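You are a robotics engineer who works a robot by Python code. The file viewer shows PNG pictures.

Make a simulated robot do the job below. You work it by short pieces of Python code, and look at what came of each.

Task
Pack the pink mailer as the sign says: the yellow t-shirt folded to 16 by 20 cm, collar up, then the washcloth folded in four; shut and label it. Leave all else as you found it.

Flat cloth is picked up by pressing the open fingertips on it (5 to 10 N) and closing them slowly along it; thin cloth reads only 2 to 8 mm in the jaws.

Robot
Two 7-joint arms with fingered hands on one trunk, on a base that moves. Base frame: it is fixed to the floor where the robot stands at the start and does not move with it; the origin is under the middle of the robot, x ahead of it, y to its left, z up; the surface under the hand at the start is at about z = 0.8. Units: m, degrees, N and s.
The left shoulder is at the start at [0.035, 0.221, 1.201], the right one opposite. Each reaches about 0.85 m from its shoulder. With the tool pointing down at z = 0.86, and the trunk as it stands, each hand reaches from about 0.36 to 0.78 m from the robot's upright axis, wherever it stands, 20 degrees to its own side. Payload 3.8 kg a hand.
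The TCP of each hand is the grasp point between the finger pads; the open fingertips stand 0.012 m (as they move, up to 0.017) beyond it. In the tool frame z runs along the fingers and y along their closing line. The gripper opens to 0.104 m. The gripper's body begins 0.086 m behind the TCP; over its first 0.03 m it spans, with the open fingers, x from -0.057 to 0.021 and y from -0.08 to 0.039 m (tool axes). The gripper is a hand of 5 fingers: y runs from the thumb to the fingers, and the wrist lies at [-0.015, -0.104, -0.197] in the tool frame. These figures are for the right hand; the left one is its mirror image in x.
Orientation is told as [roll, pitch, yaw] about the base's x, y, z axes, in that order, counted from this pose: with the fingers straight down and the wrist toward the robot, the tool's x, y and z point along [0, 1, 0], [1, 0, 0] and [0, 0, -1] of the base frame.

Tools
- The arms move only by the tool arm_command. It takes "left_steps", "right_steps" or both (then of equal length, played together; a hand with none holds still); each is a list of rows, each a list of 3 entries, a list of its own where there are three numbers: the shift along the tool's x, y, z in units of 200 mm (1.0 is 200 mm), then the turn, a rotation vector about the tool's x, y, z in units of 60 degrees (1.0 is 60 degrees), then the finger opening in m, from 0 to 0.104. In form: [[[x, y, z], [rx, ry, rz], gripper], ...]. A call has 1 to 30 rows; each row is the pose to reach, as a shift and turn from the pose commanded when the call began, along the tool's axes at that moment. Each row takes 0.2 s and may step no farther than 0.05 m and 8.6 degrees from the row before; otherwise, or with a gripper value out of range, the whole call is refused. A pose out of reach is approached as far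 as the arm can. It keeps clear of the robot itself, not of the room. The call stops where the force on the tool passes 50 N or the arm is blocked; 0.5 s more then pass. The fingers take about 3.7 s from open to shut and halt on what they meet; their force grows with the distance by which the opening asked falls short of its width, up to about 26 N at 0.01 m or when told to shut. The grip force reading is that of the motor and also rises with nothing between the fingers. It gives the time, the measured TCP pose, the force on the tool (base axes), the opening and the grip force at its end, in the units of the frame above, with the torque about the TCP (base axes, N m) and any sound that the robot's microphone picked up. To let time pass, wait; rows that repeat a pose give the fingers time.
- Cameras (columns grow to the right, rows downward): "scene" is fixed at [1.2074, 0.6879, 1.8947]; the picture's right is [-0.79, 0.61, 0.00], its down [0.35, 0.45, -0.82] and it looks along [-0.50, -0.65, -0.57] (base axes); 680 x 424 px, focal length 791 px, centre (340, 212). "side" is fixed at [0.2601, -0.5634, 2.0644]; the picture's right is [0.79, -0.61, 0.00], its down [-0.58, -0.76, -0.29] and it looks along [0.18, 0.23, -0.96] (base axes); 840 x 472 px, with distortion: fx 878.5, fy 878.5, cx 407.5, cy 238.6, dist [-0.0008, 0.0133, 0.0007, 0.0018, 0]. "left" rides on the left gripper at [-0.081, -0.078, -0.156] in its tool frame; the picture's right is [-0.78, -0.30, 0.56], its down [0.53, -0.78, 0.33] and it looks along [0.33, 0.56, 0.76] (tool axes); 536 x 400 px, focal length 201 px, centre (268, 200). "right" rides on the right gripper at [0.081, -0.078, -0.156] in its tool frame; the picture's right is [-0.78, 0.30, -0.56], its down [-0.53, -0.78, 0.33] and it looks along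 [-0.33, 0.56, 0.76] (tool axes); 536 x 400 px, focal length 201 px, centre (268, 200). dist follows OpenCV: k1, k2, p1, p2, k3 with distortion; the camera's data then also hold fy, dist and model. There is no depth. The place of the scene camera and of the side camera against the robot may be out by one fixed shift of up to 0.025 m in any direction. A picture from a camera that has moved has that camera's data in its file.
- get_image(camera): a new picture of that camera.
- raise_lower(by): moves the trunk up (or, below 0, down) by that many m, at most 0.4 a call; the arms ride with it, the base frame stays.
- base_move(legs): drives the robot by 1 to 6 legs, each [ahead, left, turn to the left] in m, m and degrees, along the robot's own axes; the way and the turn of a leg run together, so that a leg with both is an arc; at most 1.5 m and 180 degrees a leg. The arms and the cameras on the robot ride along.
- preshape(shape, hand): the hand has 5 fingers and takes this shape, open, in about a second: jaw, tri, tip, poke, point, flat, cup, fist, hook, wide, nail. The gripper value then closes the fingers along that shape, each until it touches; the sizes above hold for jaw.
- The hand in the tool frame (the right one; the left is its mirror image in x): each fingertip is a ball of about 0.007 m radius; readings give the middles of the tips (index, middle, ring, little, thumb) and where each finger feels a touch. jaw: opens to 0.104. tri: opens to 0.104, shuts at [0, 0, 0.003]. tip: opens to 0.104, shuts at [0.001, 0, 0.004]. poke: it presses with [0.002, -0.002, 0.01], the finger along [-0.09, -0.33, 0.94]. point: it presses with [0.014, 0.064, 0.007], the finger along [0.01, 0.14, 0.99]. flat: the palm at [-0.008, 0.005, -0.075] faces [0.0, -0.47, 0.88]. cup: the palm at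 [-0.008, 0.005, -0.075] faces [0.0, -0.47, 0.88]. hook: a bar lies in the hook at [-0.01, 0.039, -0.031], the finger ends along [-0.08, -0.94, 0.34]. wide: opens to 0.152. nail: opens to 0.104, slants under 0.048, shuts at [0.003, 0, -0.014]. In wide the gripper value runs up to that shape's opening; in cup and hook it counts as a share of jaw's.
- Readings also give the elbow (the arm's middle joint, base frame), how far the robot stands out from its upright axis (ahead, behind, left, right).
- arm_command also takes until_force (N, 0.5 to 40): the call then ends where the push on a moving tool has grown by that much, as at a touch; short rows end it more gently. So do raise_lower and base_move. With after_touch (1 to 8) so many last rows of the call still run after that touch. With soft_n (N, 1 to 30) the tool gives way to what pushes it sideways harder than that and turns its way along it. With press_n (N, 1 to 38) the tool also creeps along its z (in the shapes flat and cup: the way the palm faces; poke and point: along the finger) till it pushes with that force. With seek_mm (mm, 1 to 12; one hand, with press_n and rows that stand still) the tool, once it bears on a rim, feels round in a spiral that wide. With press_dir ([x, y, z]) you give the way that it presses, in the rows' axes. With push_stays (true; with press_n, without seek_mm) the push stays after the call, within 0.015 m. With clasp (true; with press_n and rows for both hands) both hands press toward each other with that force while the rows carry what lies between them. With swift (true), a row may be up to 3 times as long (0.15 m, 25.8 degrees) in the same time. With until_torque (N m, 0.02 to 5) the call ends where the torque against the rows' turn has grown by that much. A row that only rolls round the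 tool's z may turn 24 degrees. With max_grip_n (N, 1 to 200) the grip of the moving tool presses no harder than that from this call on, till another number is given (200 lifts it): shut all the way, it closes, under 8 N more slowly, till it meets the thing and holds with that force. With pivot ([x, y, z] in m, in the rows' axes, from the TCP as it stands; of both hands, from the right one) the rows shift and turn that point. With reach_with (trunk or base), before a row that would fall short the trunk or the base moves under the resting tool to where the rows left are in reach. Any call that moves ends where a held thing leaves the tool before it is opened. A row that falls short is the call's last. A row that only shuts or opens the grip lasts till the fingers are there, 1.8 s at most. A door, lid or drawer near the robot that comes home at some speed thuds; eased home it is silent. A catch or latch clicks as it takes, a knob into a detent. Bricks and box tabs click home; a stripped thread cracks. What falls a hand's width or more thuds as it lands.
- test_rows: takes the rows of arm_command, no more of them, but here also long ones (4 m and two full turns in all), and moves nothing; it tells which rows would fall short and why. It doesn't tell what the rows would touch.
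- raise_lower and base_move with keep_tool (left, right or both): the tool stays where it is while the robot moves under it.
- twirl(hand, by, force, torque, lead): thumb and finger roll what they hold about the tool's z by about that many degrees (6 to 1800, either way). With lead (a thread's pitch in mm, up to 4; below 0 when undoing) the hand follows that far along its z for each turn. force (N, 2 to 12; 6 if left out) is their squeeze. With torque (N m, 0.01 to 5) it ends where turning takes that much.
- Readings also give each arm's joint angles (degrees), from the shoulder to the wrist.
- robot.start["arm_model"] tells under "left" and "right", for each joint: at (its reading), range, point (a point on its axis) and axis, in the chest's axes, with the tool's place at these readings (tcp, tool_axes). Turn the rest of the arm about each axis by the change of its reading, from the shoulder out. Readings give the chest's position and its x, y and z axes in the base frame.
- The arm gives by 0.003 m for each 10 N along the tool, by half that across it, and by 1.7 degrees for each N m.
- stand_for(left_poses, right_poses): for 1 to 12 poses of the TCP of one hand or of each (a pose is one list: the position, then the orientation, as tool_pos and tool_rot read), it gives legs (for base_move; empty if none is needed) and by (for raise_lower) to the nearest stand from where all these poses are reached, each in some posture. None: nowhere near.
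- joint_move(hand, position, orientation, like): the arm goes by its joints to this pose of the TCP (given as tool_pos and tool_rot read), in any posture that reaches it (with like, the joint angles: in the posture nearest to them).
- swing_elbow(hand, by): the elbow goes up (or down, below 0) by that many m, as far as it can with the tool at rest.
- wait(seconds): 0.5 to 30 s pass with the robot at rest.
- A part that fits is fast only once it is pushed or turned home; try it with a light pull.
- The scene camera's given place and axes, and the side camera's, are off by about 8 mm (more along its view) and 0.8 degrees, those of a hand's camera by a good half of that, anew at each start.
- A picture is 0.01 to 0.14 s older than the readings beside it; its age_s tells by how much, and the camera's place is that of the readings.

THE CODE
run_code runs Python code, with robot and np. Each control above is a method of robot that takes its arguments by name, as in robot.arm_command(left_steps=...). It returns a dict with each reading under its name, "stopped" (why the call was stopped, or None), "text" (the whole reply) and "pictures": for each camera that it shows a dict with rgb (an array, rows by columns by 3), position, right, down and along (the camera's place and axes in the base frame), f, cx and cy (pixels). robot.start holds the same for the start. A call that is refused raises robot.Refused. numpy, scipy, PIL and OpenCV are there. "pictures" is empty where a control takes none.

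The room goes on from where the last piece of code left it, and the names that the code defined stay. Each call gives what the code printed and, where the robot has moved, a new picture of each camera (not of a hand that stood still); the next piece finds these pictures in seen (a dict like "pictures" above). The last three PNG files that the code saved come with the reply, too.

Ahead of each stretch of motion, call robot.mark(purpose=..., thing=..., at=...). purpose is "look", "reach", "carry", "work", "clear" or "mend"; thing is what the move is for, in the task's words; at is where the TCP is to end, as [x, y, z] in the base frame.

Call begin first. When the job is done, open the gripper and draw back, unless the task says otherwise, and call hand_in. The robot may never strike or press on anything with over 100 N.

Request:
begin()

```text
The code runs in /workdir/runs/start0.
time: 0.0
left_tool_pos: [0.4931, -0.0363, 0.9533]
left_tool_rot: [-0.2, 0.1, 0.0]
left_ft_force: [0.0, 0.0, 0.0]
left_moment: [0.0, 0.0, 0.0]
left_gripper_width: 0.1037
left_finger_force: 0.1
left_shape: jaw
left_fingertips: [[-0.0063, 0.0579, 0.0033], [0.0113, 0.0597, 0.004], [0.0279, 0.061, 0.0003], [0.0433, 0.0566, -0.0191], [-0.0001, -0.0588, 0.0024]]
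left_joint angles: [42.2, 2.3, -45.0, 103.6, 1.9, -102.0, 45.5]
left_elbow: [0.229, 0.212, 0.981]
right_tool_pos: [0.2836, -0.4044, 0.9567]
right_tool_rot: [0.1, 0.3, 0.2]
right_ft_force: [0.0, 0.0, 0.0]
right_moment: [0.0, 0.0, 0.0]
right_gripper_width: 0.1037
right_finger_force: 0.0
right_shape: jaw
right_fingertips: [[0.0061, 0.0589, 0.003], [-0.0115, 0.0594, 0.0047], [-0.0274, 0.059, -0.0006], [-0.0432, 0.0569, -0.0192], [0.0002, -0.0591, 0.0016]]
right_joint angles: [27.1, 142.4, -61.7, 144.0, 41.9, -4.9, 70.2]
right_elbow: [-0.033, -0.42, 1.4061]
trunk travel left (down, up): [-0.276, 0.18]
robot x, y, heading: [0.0047, -0.0054, -0.2]
stands out: [0.57, 0.32, 0.3, 0.48]
chest position: [-0.0048, 0.0002, 1.2043]
chest axes: [[0.9962, 0.0, -0.087], [0.0, 1.0, 0.0001], [0.087, -0.0001, 0.9962]]
at 0 s; pictures: scene, right, left, side
```

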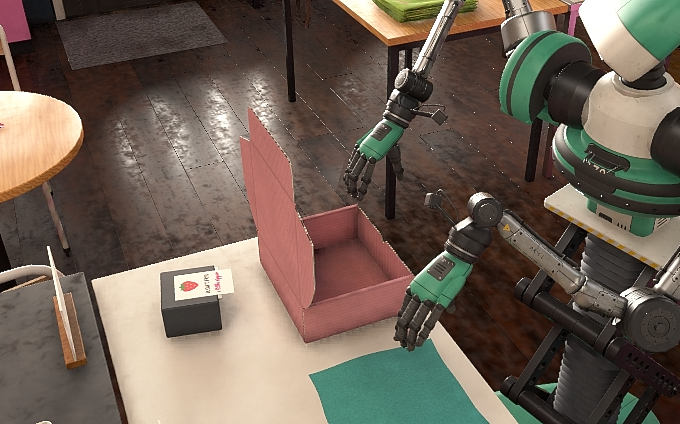

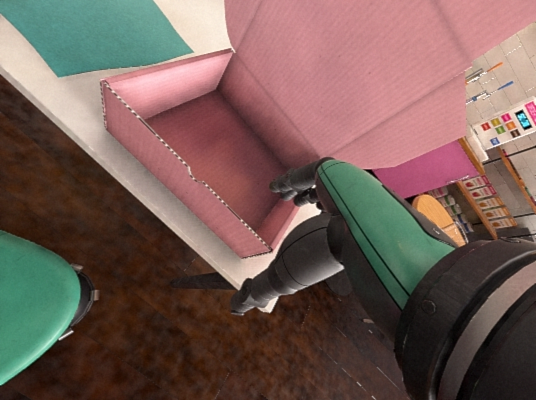

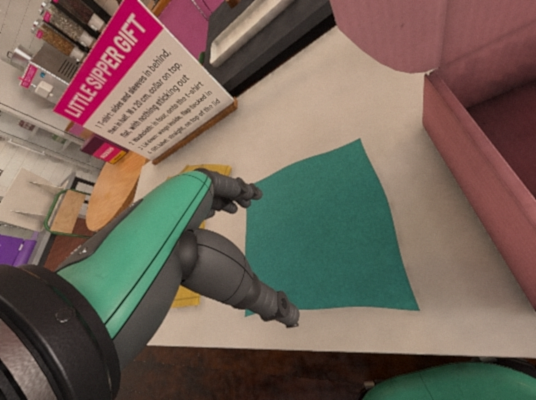

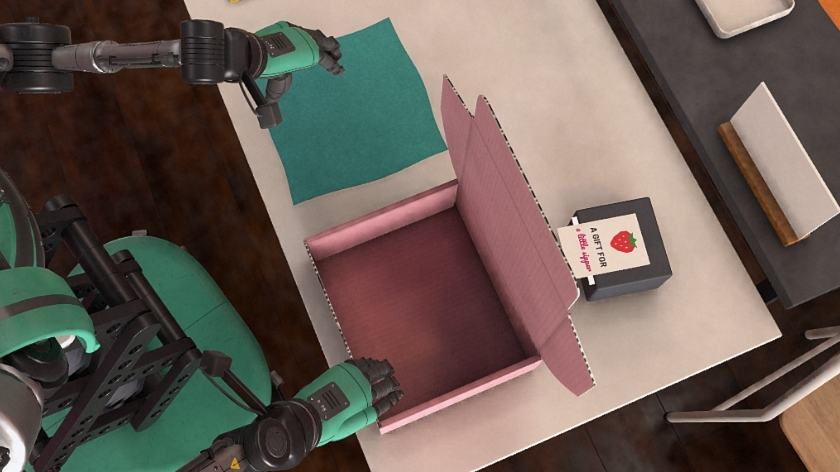

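```python
from PIL import Image
import cv2, json
print(robot.start.keys())
P=robot.start['pictures']
for k,v in P.items():
    print(k,{a:(b if a!='rgb' else b.shape) for a,b in v.items()})
def save(img,name,s=2,crop=None):
    im=Image.fromarray(np.asarray(img).astype(np.uint8))
    if crop: im=im.crop(crop)
    im=im.resize((int(im.width*s),int(im.height*s)),Image.LANCZOS); im.save(name)
im=Image.fromarray(P['left']['rgb']).crop((30,0,270,200)).resize((1440,1200),Image.LANCZOS).rotate(-52,expand=True,resample=Image.BICUBIC); im.save('a.png')
save(P['side']['rgb'],'b.png',2)
save(P['scene']['rgb'],'c.png',2.5)
print(robot.start['arm_model'])
print([m for m in dir(robot) if not m.startswith('_')])
```

```text
dict_keys(['stopped', 'text', 'time', 'left_tool_pos', 'left_tool_rot', 'left_ft_force', 'left_moment', 'left_gripper_width', 'left_finger_force', 'left_shape', 'left_fingertips', 'left_joint angles', 'left_elbow', 'right_tool_pos', 'right_tool_rot', 'right_ft_force', 'right_moment', 'right_gripper_width', 'right_finger_force', 'right_shape', 'right_fingertips', 'right_joint angles', 'right_elbow', 'trunk travel left (down, up)', 'robot x, y, heading', 'stands out', 'chest position', 'chest axes', 'pictures', 'arm_model'])
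scene {'position': array([1.2074, 0.6879, 1.8947]), 'right': array([-0.7916,  0.611 ,  0.    ]), 'down': array([ 0.3488,  0.4519, -0.8211]), 'along': array([-0.5017, -0.65  , -0.5708]), 'f': 791.2, 'cx': 340.0, 'cy': 212.0, 'age_s': 0.102, 'rgb': (424, 680, 3)}
right {'position': array([ 0.2073, -0.3242,  1.1131]), 'right': array([ 0.2992, -0.7762,  0.5549]), 'down': array([-0.7781, -0.5351, -0.329 ]), 'along': array([ 0.5523, -0.3333, -0.7641]), 'f': 201.3, 'cx': 268.0, 'cy': 200.0, 'age_s': 0.09, 'rgb': (400, 536, 3)}
left {'position': array([ 0.4156, -0.1165,  1.1092]), 'right': array([-0.2985, -0.7778, -0.5531]), 'down': array([-0.7759,  0.5353, -0.3338]), 'along': array([ 0.5557,  0.3295, -0.7632]), 'f': 201.3, 'cx': 268.0, 'cy': 200.0, 'age_s': 0.09, 'rgb': (400, 536, 3)}
side {'position': array([ 0.2601, -0.5634,  2.0644]), 'right': array([ 0.7924, -0.61  ,  0.    ]), 'down': array([-0.5835, -0.758 , -0.2915]), 'along': array([ 0.1778,  0.231 , -0.9566]), 'f': 878.5, 'cx': 407.5, 'cy': 238.6, 'fy': 878.5, 'dist': array([-0.0008,  0.0133,  0.0007,  0.0018,  0.    ]), 'model': 'radial', 'age_s': 0.084, 'rgb': (472, 840, 3)}
{'left': {'at': [42.15, 2.26, -44.97, 103.55, 1.93, -101.97, 45.51], 'range': [[-66.0, 170.0], [-23.0, 147.0], [-147.0, 147.0], [2.0, 144.0], [-164.0, 164.0], [-115.0, 115.0], [-172.0, 172.0]], 'point': [[0.0398, 0.1522, 0.0002], [0.0398, 0.2212, 0.0002], [0.0986, 0.2247, -0.0647], [0.2517, 0.2118, -0.2026], [0.3137, 0.1351, -0.1562], [0.3964, -0.0201, -0.019], [0.4332, -0.0203, -0.0599]], 'axis': [[0.0, -1.0, 0.0001], [0.7413, 0.0001, 0.6712], [-0.6707, -0.0393, 0.7407], [-0.5051, -0.707, -0.4949], [-0.3709, 0.6957, -0.6152], [-0.531, -0.7023, -0.474], [-0.6684, 0.0033, 0.7438]], 'slides': [False, False, False, False, False, False, False], 'tcp':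 [0.5175, -0.0359, -0.2065], 'tool_axes': [[0.0006, 1.0, -0.0039], [0.9963, -0.0003, 0.0861], [0.0861, -0.0039, -0.9963]]}, 'right': {'at': [27.15, 142.38, -61.72, 143.98, 41.92, -4.93, 70.18], 'range': [[-66.0, 170.0], [-23.0, 147.0], [-147.0, 147.0], [2.0, 144.0], [-164.0, 164.0], [-115.0, 115.0], [-172.0, 172.0]], 'point': [[0.0398, -0.1519, 0.0003], [0.0398, -0.221, 0.0003], [0.0081, -0.2744, 0.062], [-0.0461, -0.4198, 0.1983], [0.0355, -0.4384, 0.1283], [0.1882, -0.4198, -0.0332], [0.2248, -0.4197, -0.0742]], 'axis': [[0.0, -1.0, 0.0001], [-0.8898, 0.0, -0.4564], [-0.3615, -0.6103, 0.7048], [0.6516, 0.3753, 0.6592], [0.6846, 0.0833, -0.7241], [0.7031, -0.3374, 0.6259], [0.6656, 0.0025, -0.7463]], 'slides': [False, False, False, False, False, False, False], 'tcp': [0.3085, -0.4043, -0.2211], 'tool_axes': [[-0.003, 1.0, 0.0006], [0.9966, 0.0029, 0.0824], [0.0824, 0.0009, -0.9966]]}}
['Refused', 'start']
at 0 s; pictures: a.png, b.png, c.png
```

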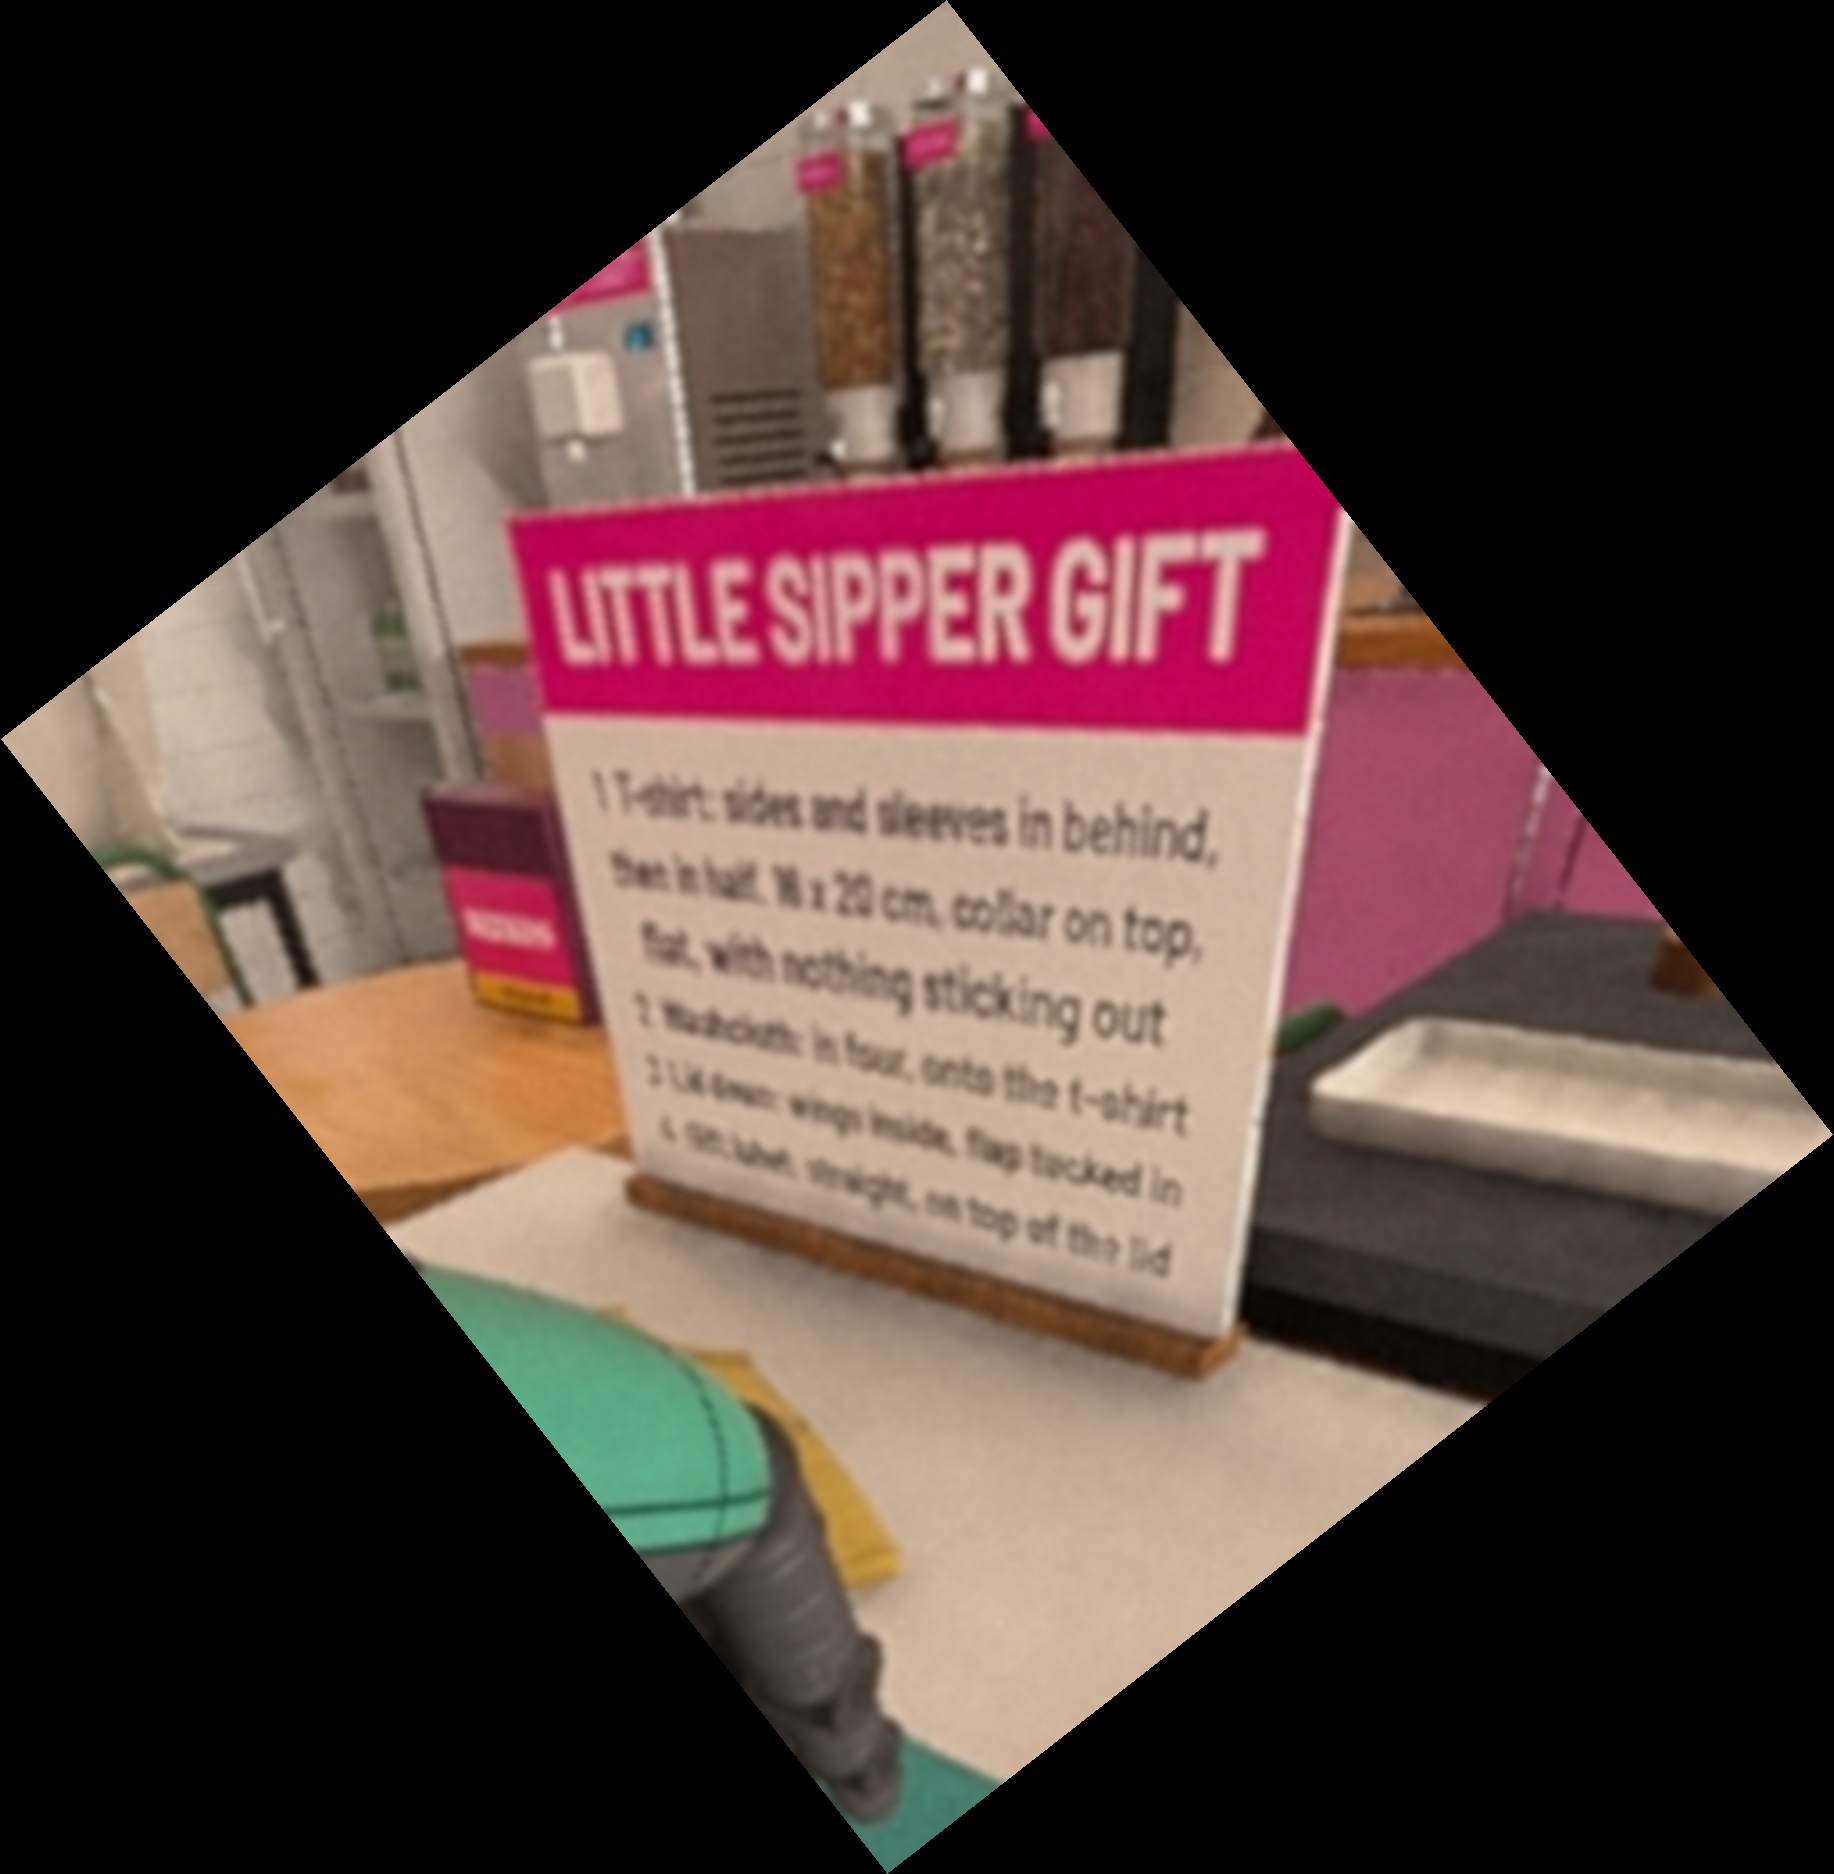

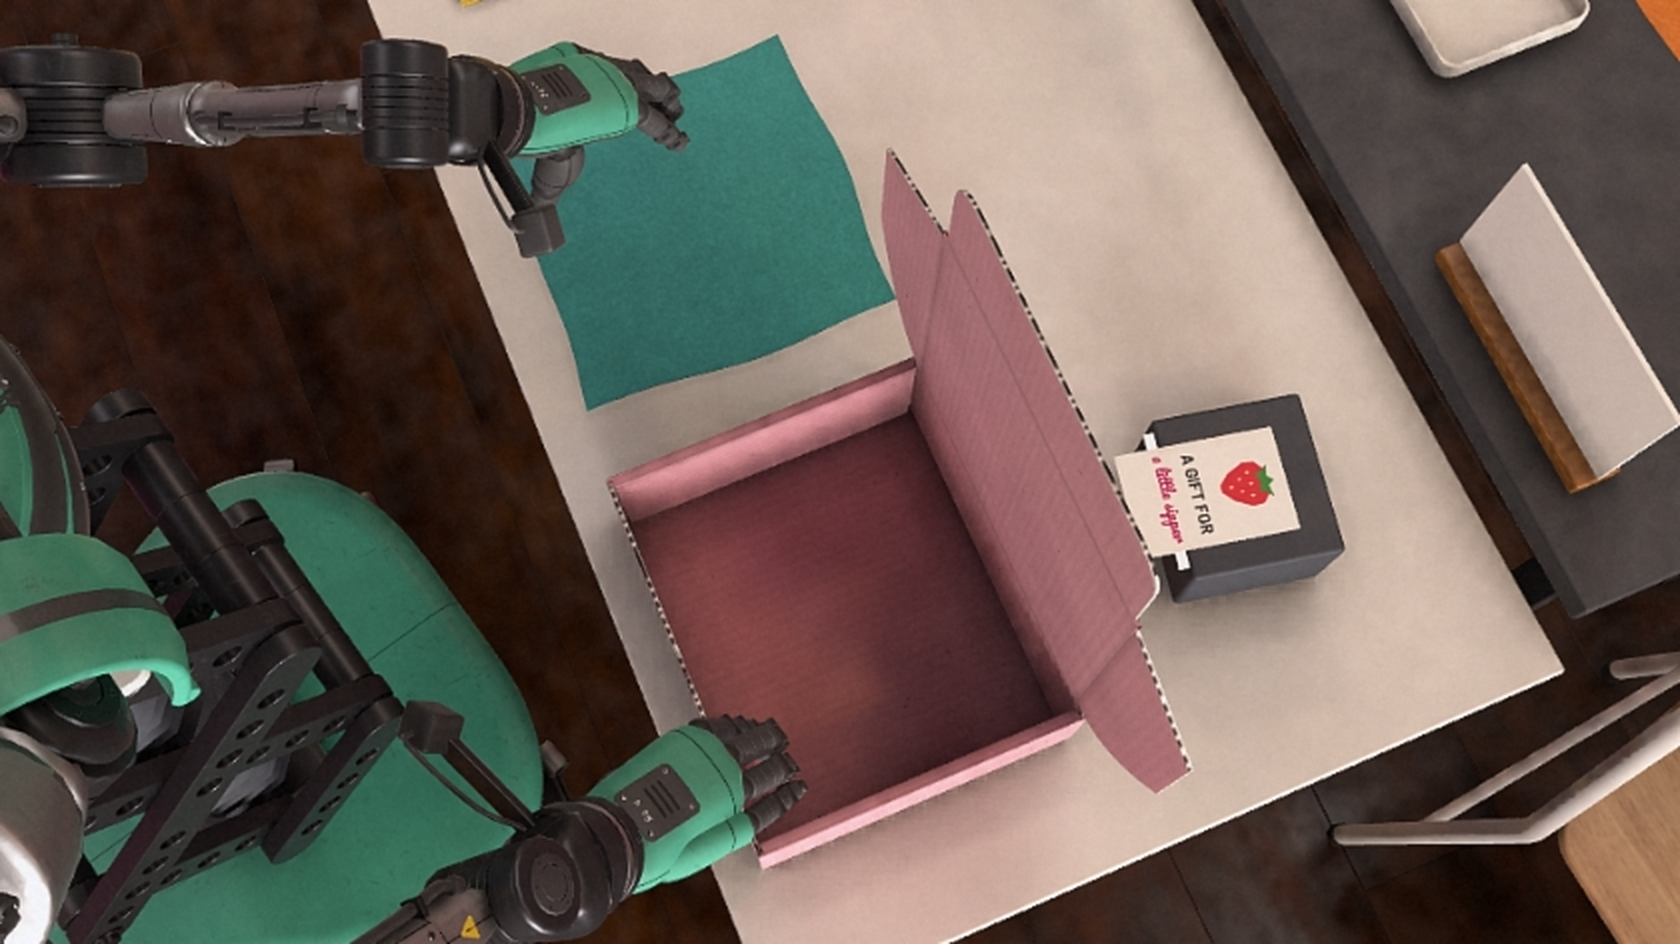

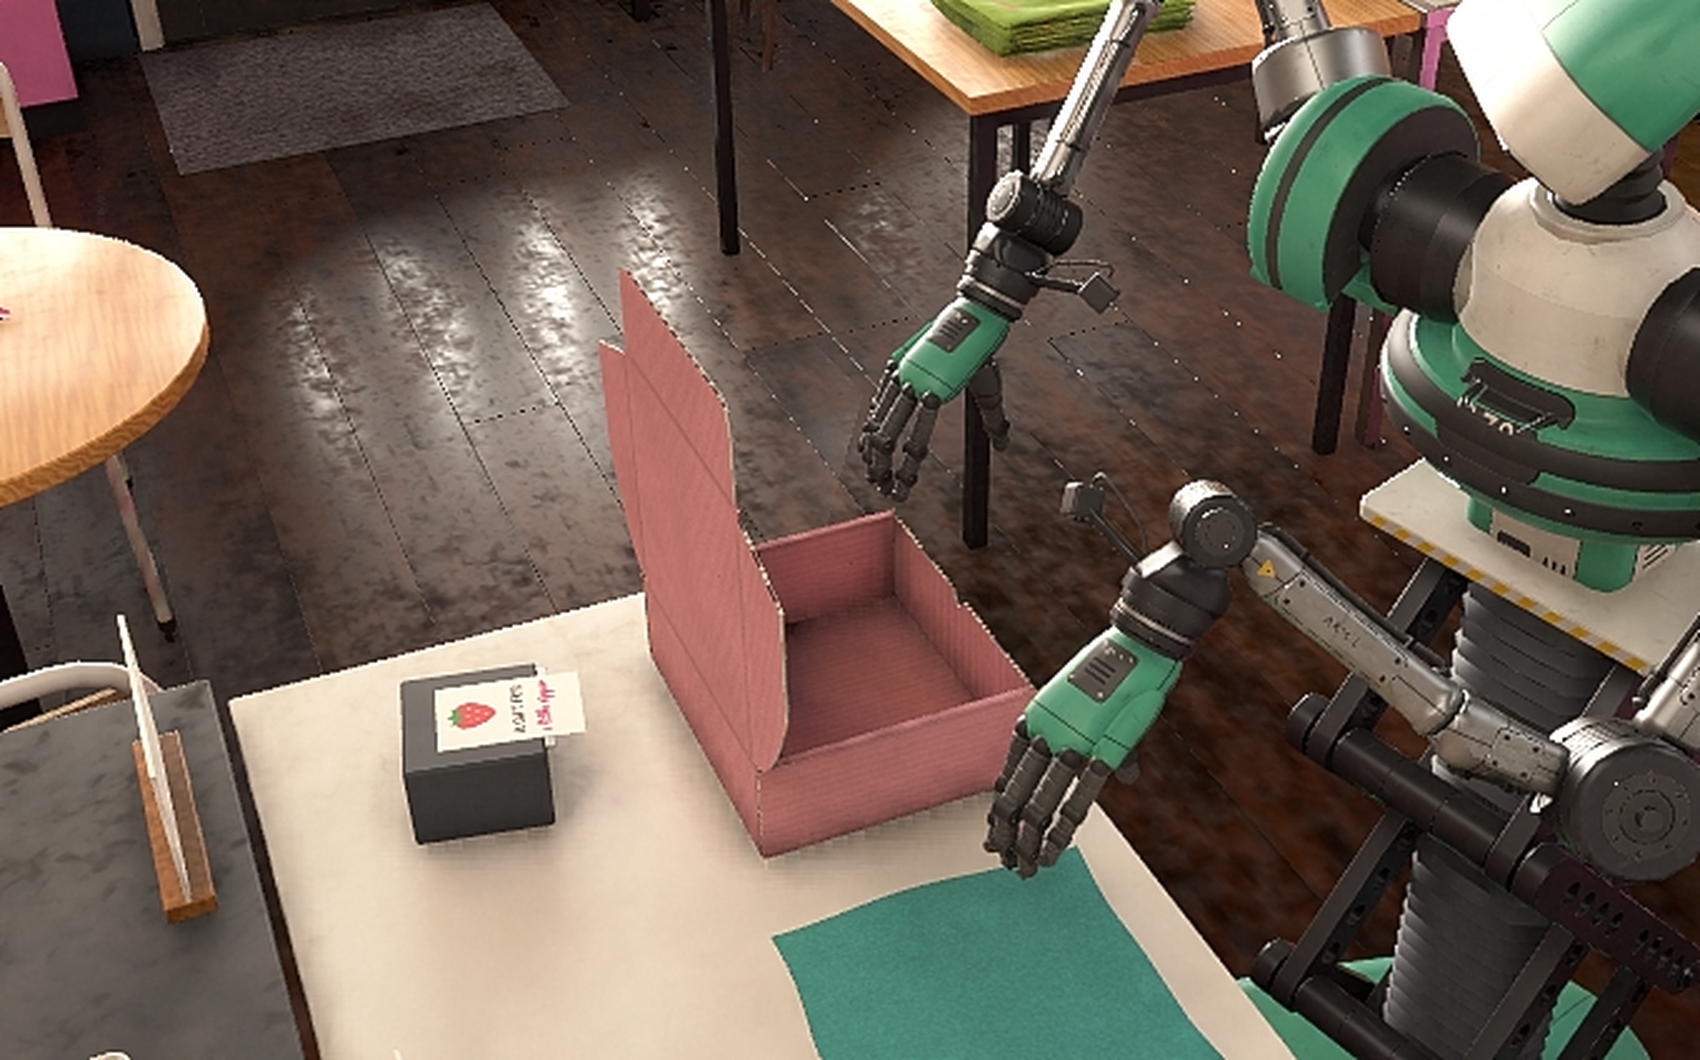

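```python
from scipy.spatial.transform import Rotation as Rot
np.set_printoptions(precision=4,suppress=True,linewidth=160)
def proj(c,X):
    X=np.asarray(X,float); d=X-np.asarray(c['position'])
    z=d@np.asarray(c['along']); x=d@np.asarray(c['right'])/z; y=d@np.asarray(c['down'])/z
    if 'dist' in c:
        k1,k2,p1,p2,k3=c['dist']; r2=x*x+y*y; rad=1+k1*r2+k2*r2**2+k3*r2**3
        x,y=x*rad+2*p1*x*y+p2*(r2+2*x*x), y*rad+p1*(r2+2*y*y)+2*p2*x*y
    u=c['f']*x+c['cx']; v=c.get('fy',c['f'])*y+c['cy']
    u=np.where(z>0,u,-1e4); v=np.where(z>0,v,-1e4)
    return np.stack([u,v],-1)
def ray(c,u,v):
    x=(u-c['cx'])/c['f']; y=(v-c['cy'])/c.get('fy',c['f'])
    if 'dist' in c:
        K=np.array([[c['f'],0,c['cx']],[0,c.get('fy',c['f']),c['cy']],[0,0,1.]])
        x,y=cv2.undistortPoints(np.array([[[u,v]]],float),K,np.asarray(c['dist'],float))[0,0]
    d=np.asarray(c['along'])+x*np.asarray(c['right'])+y*np.asarray(c['down'])
    return np.asarray(c['position'],float),d/np.linalg.norm(d)
def bp(c,u,v,z=0.8):
    o,d=ray(c,u,v); return o+d*(z-o[2])/d[2]
def tri(*obs):
    A=np.zeros((3,3));b=np.zeros(3);R=[]
    for c,u,v in obs:
        o,d=ray(c,u,v);M=np.eye(3)-np.outer(d,d);A+=M;b+=M@o;R.append((o,M))
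    X=np.linalg.solve(A,b)
    return X,[round(float(np.linalg.norm(M@(X-o))),4) for o,M in R]
def ortho(c,xr,yr,z=0.8,ppm=1500,grid=0.05,name=None):
    # picture: up = +x, left = +y
    H=int((xr[1]-xr[0])*ppm);W=int((yr[1]-yr[0])*ppm)
    xs=xr[1]-(np.arange(H)+.5)/ppm; ys=yr[1]-(np.arange(W)+.5)/ppm
    X=np.stack(list(np.meshgrid(xs,ys,indexing='ij'))+[np.full((H,W),z)],-1)
    uv=proj(c,X).astype(np.float32)-0.5
    im=cv2.remap(np.ascontiguousarray(c['rgb']),uv[...,0],uv[...,1],cv2.INTER_CUBIC)
    if grid:
        ov=im.copy()
        for x in np.arange(np.ceil(xr[0]/grid)*grid,xr[1],grid):
            r=int((xr[1]-x)*ppm);cv2.line(ov,(0,r),(W,r),(0,80,255),1)
        for y in np.arange(np.ceil(yr[0]/grid)*grid,yr[1],grid):
            q=int((yr[1]-y)*ppm);cv2.line(ov,(q,0),(q,H),(0,80,255),1)
        im=cv2.addWeighted(im,.65,ov,.35,0)
        for x in np.arange(np.ceil(xr[0]/grid)*grid,xr[1],grid):
            r=int((xr[1]-x)*ppm);cv2.putText(im,'%.2f'%x,(2,r-2),0,0.45,(0,255,255),1)
        for y in np.arange(np.ceil(yr[0]/grid)*grid,yr[1],grid):
            q=int((yr[1]-y)*ppm);cv2.putText(im,'%.2f'%y,(q+2,12),0,0.45,(0,255,255),1)
    if name: Image.fromarray(im).save(name)
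    return im
ortho(P['left'],(0.2,1.1),(-0.4,1.1),ppm=1100,name='a.png')
ortho(P['side'],(0.2,1.1),(-0.7,0.3),ppm=1200,name='b.png')
ortho(P['scene'],(0.2,1.1),(-0.7,0.3),ppm=1200,name='c.png')
sc,sd,L,R=P['scene'],P['side'],P['left'],P['right']
print('wash far right',tri((sc,773/2.5,937/2.5),(sd,895/2,298/2),(L,360,138)))
print('wash near right',tri((sc,1078/2.5,848/2.5),(sd,587/2,410/2),(L,420,310)))
print('wash far right',tri((L,360,138),(R,194,51)),tri((sc,773/2.5,937/2.5),(sd,895/2,298/2)))
print('wash near right',tri((L,420,310),(R,58,77)),tri((sc,1078/2.5,848/2.5),(sd,587/2,410/2)))
print('table corner',tri((sc,229/2.5,700/2.5),(sd,1563/2,670/2)))
```

```text
wash far right (array([ 0.6271, -0.1765,  0.8073]), [0.0119, 0.0074, 0.0056])
wash near right (array([ 0.3868, -0.1055,  0.8042]), [0.0139, 0.0062, 0.0084])
wash far right (array([ 0.6308, -0.1791,  0.8113]), [0.0005, 0.0005]) (array([ 0.625 , -0.1759,  0.8021]), [0.0092, 0.0092])
wash near right (array([ 0.3961, -0.11  ,  0.8102]), [0.0015, 0.0015]) (array([ 0.3824, -0.1043,  0.8033]), [0.0098, 0.0098])
table corner (array([ 0.8301, -0.7004,  0.7937]), [0.0096, 0.0096])
at 0 s; pictures: a.png, b.png, c.png
```

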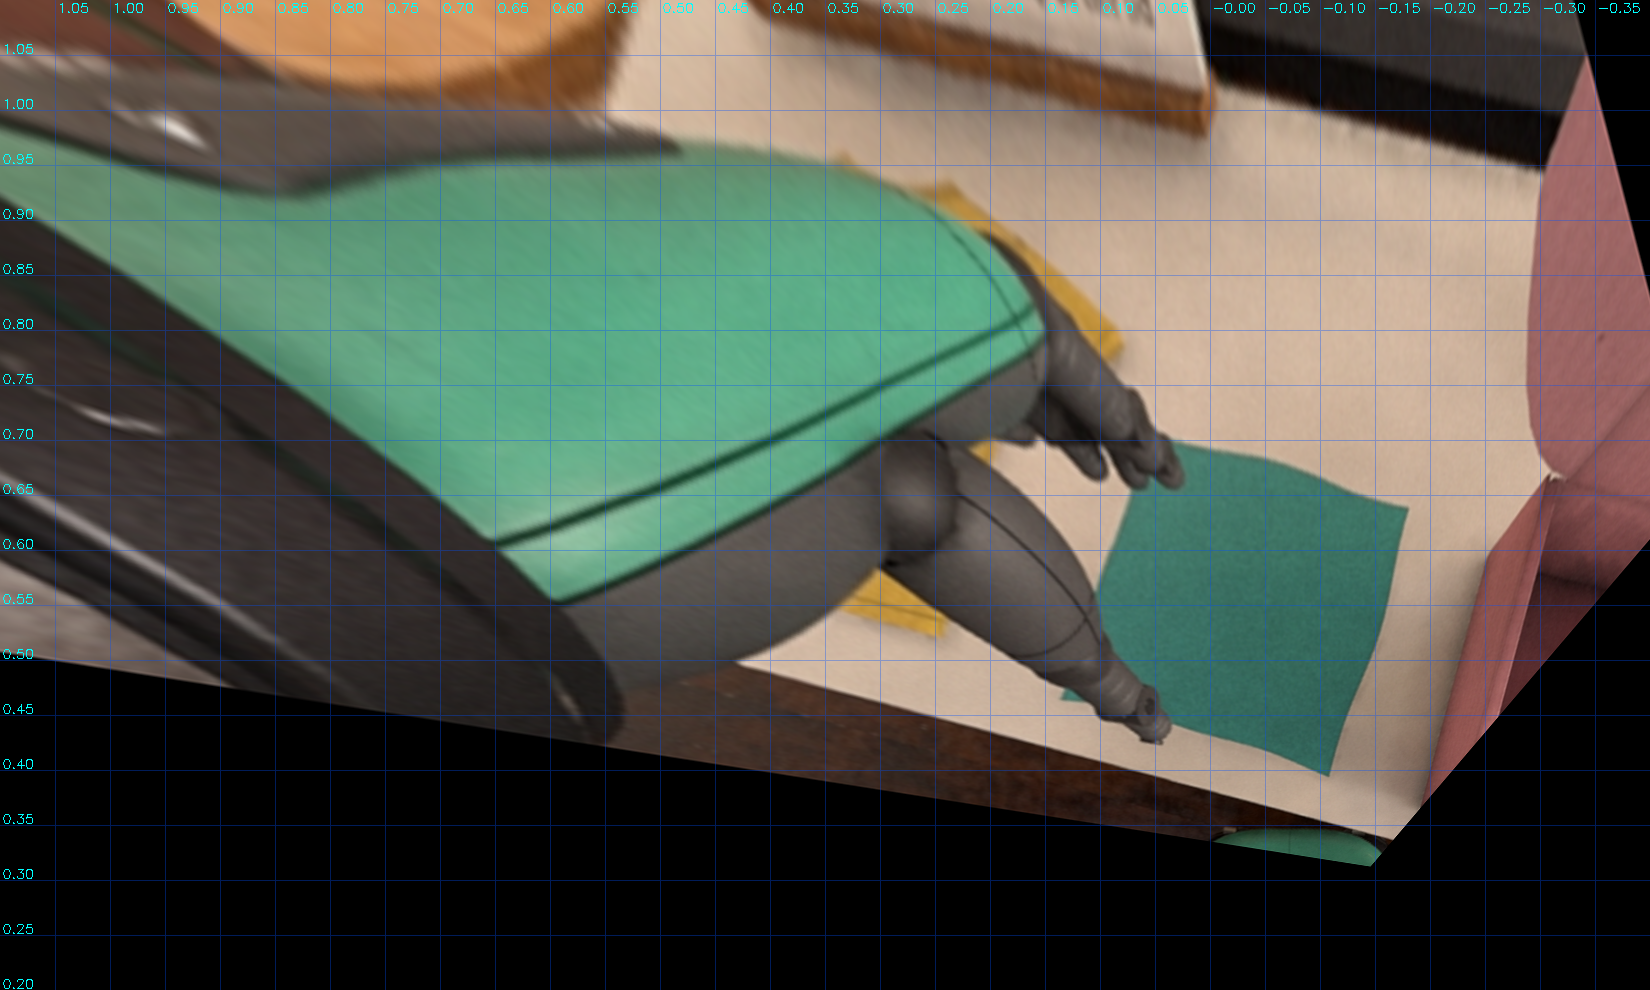

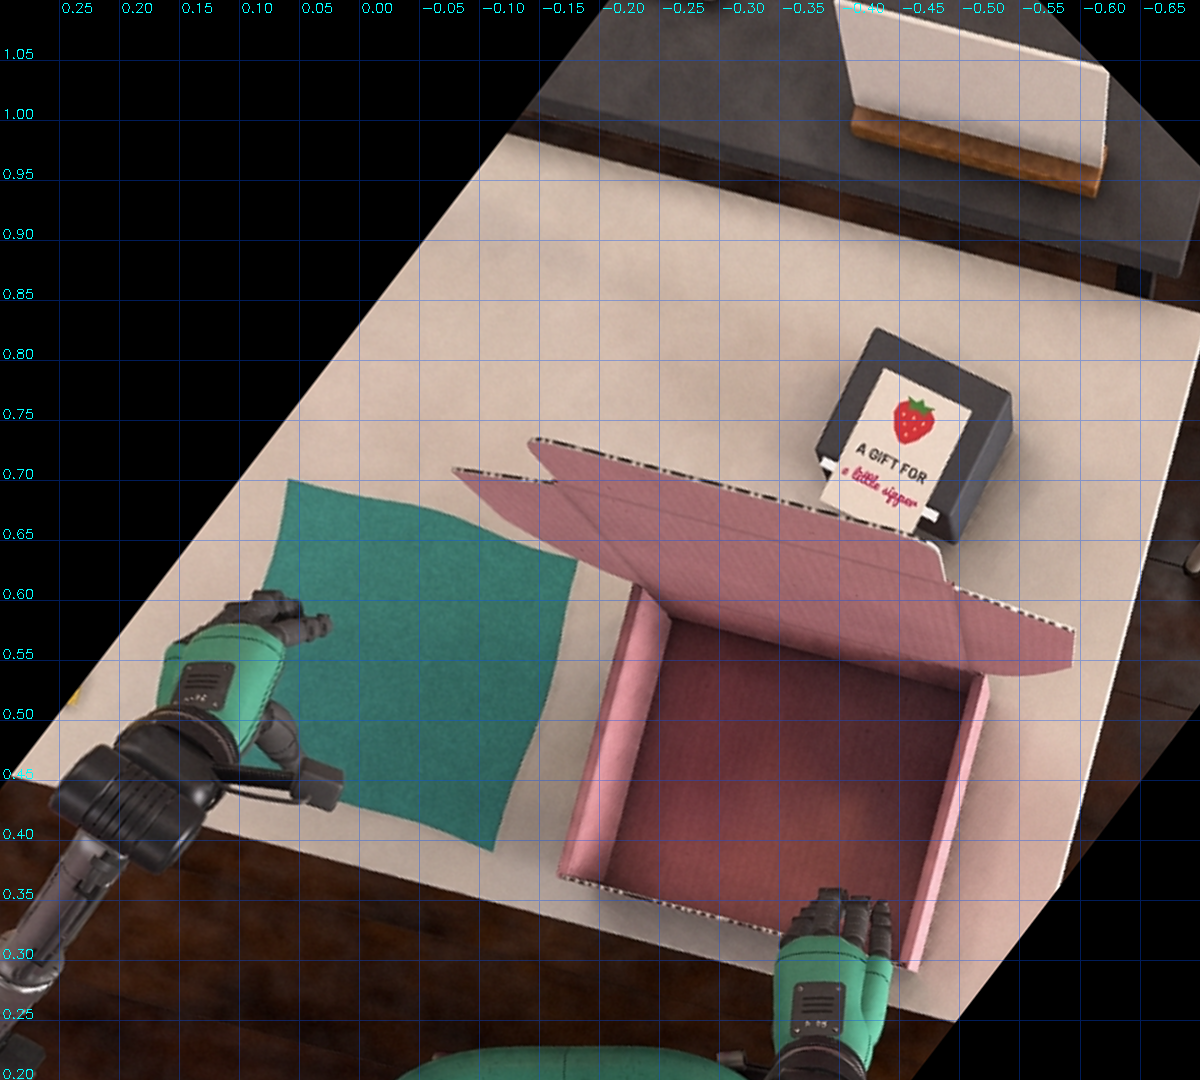

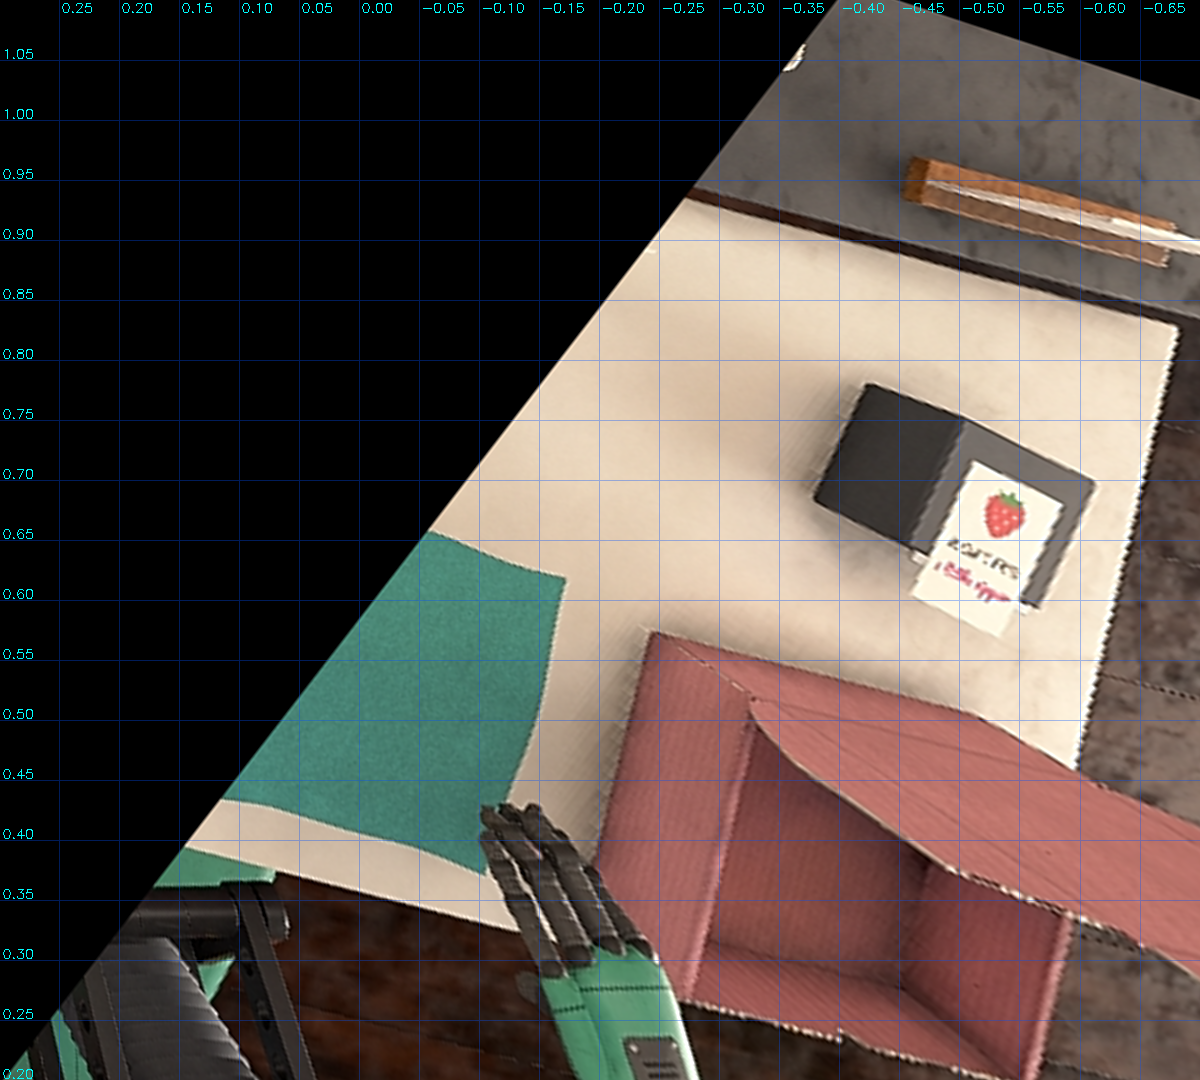

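```python
TH=np.radians(-14.6)
U=np.array([np.cos(TH),np.sin(TH),0]);V=np.array([-np.sin(TH),np.cos(TH),0]);Z=np.array([0,0,1.])
RT=np.stack([U,V,Z],1)
def W(u,v,z): return RT@np.array([u,v,z],float)
def T(p): return np.asarray(p,float)@RT
def show(n,r): print(n,'base',r[0],'table',T(r[0]),r[1])
show('knee',tri((sc,1305/2.5,715/2.5),(sd,385/2,715/2)))
show('box FR top',tri((sc,893/2.5,511/2.5),(sd,762/2,866/2)))
show('box FL top',tri((sc,1035/2.5,690/2.5),(sd,609/2,481/2)))
show('box BL top',tri((sc,760/2.5,770/2.5),(sd,912/2,360/2)))
show('flap R',tri((sc,625/2.5,270/2.5),(sd,1158/2,590/2)))
show('flap L',tri((sc,722/2.5,400/2.5),(sd,964/2,191/2)))
show('wing L',tri((sc,781/2.5,606/2.5),(sd,891/2,150/2)))
show('wing R',tri((sc,600/2.5,342/2.5),(sd,1191/2,770/2)))
show('label far L',tri((sc,439/2.5,752/2.5),(sd,1270/2,427/2)))
show('label far R',tri((sc,435/2.5,689/2.5),(sd,1300/2,528/2)))
show('label near L',tri((sc,585/2.5,731/2.5),(sd,1114/2,457/2)))
for n,uv in dict(hem=(200,304),sleeve=(231,166),sh=(183,170)).items(): print(n,T(bp(L,*uv,0.805)))
save(P['left']['rgb'],'a.png',3); save(P['right']['rgb'],'b.png',3)
for uu in (0.44,0.80):
  print(robot.stand_for(left_poses=[list(W(0.8,0.72,0.81))+[0,0,-14.6-45],list(W(0.8,0.45,0.81))+[0,0,-14.6-45]],right_poses=[list(W(0.45,0.65,0.81))+[0,0,-14.6+70]]))
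  break
```

```text
knee base [ 0.0992 -0.162   0.7473] table [ 0.1368 -0.1318  0.7473] [0.0471, 0.0471]
box FR top base [ 0.2813 -0.4635  0.8884] table [ 0.3891 -0.3776  0.8884] [0.0093, 0.0093]
box FL top base [ 0.3556 -0.1898  0.8944] table [ 0.392  -0.0941  0.8944] [0.0087, 0.0087]
box BL top base [ 0.5799 -0.2488  0.8919] table [ 0.6239 -0.0946  0.8919] [0.0075, 0.0075]
flap R base [ 0.5173 -0.5022  1.1918] table [ 0.6272 -0.3556  1.1918] [0.0079, 0.0079]
flap L base [ 0.5783 -0.2749  1.2049] table [ 0.6289 -0.1203  1.2049] [0.0039, 0.0039]
wing L base [ 0.5996 -0.187   1.0931] table [ 0.6274 -0.0298  1.0931] [0.007, 0.007]
wing R base [ 0.4975 -0.584   1.0852] table [ 0.6286 -0.4397  1.0852] [0.0073, 0.0073]
label far L base [ 0.7539 -0.4393  0.8729] table [ 0.8403 -0.235   0.8729] [0.009, 0.009]
label far R base [ 0.7202 -0.5081  0.8747] table [ 0.825  -0.3101  0.8747] [0.0086, 0.0086]
label near L base [ 0.6514 -0.3888  0.8741] table [ 0.7284 -0.212   0.8741] [0.0086, 0.0086]
hem [0.4431 0.3597 0.805 ]
sleeve [0.7439 0.2718 0.805 ]
sh [0.8283 0.4741 0.805 ]
{'stopped': None, 'text': 'legs: [[0.3, 0.375, 0.0], [0.0, 0.0, -15.0]]\nby: -0.2', 'legs': [[0.3, 0.375, 0.0], [0.0, 0.0, -15.0]], 'by': -0.2, 'pictures': {}}
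at 0 s; pictures: scene, side, a.png, b.png
```

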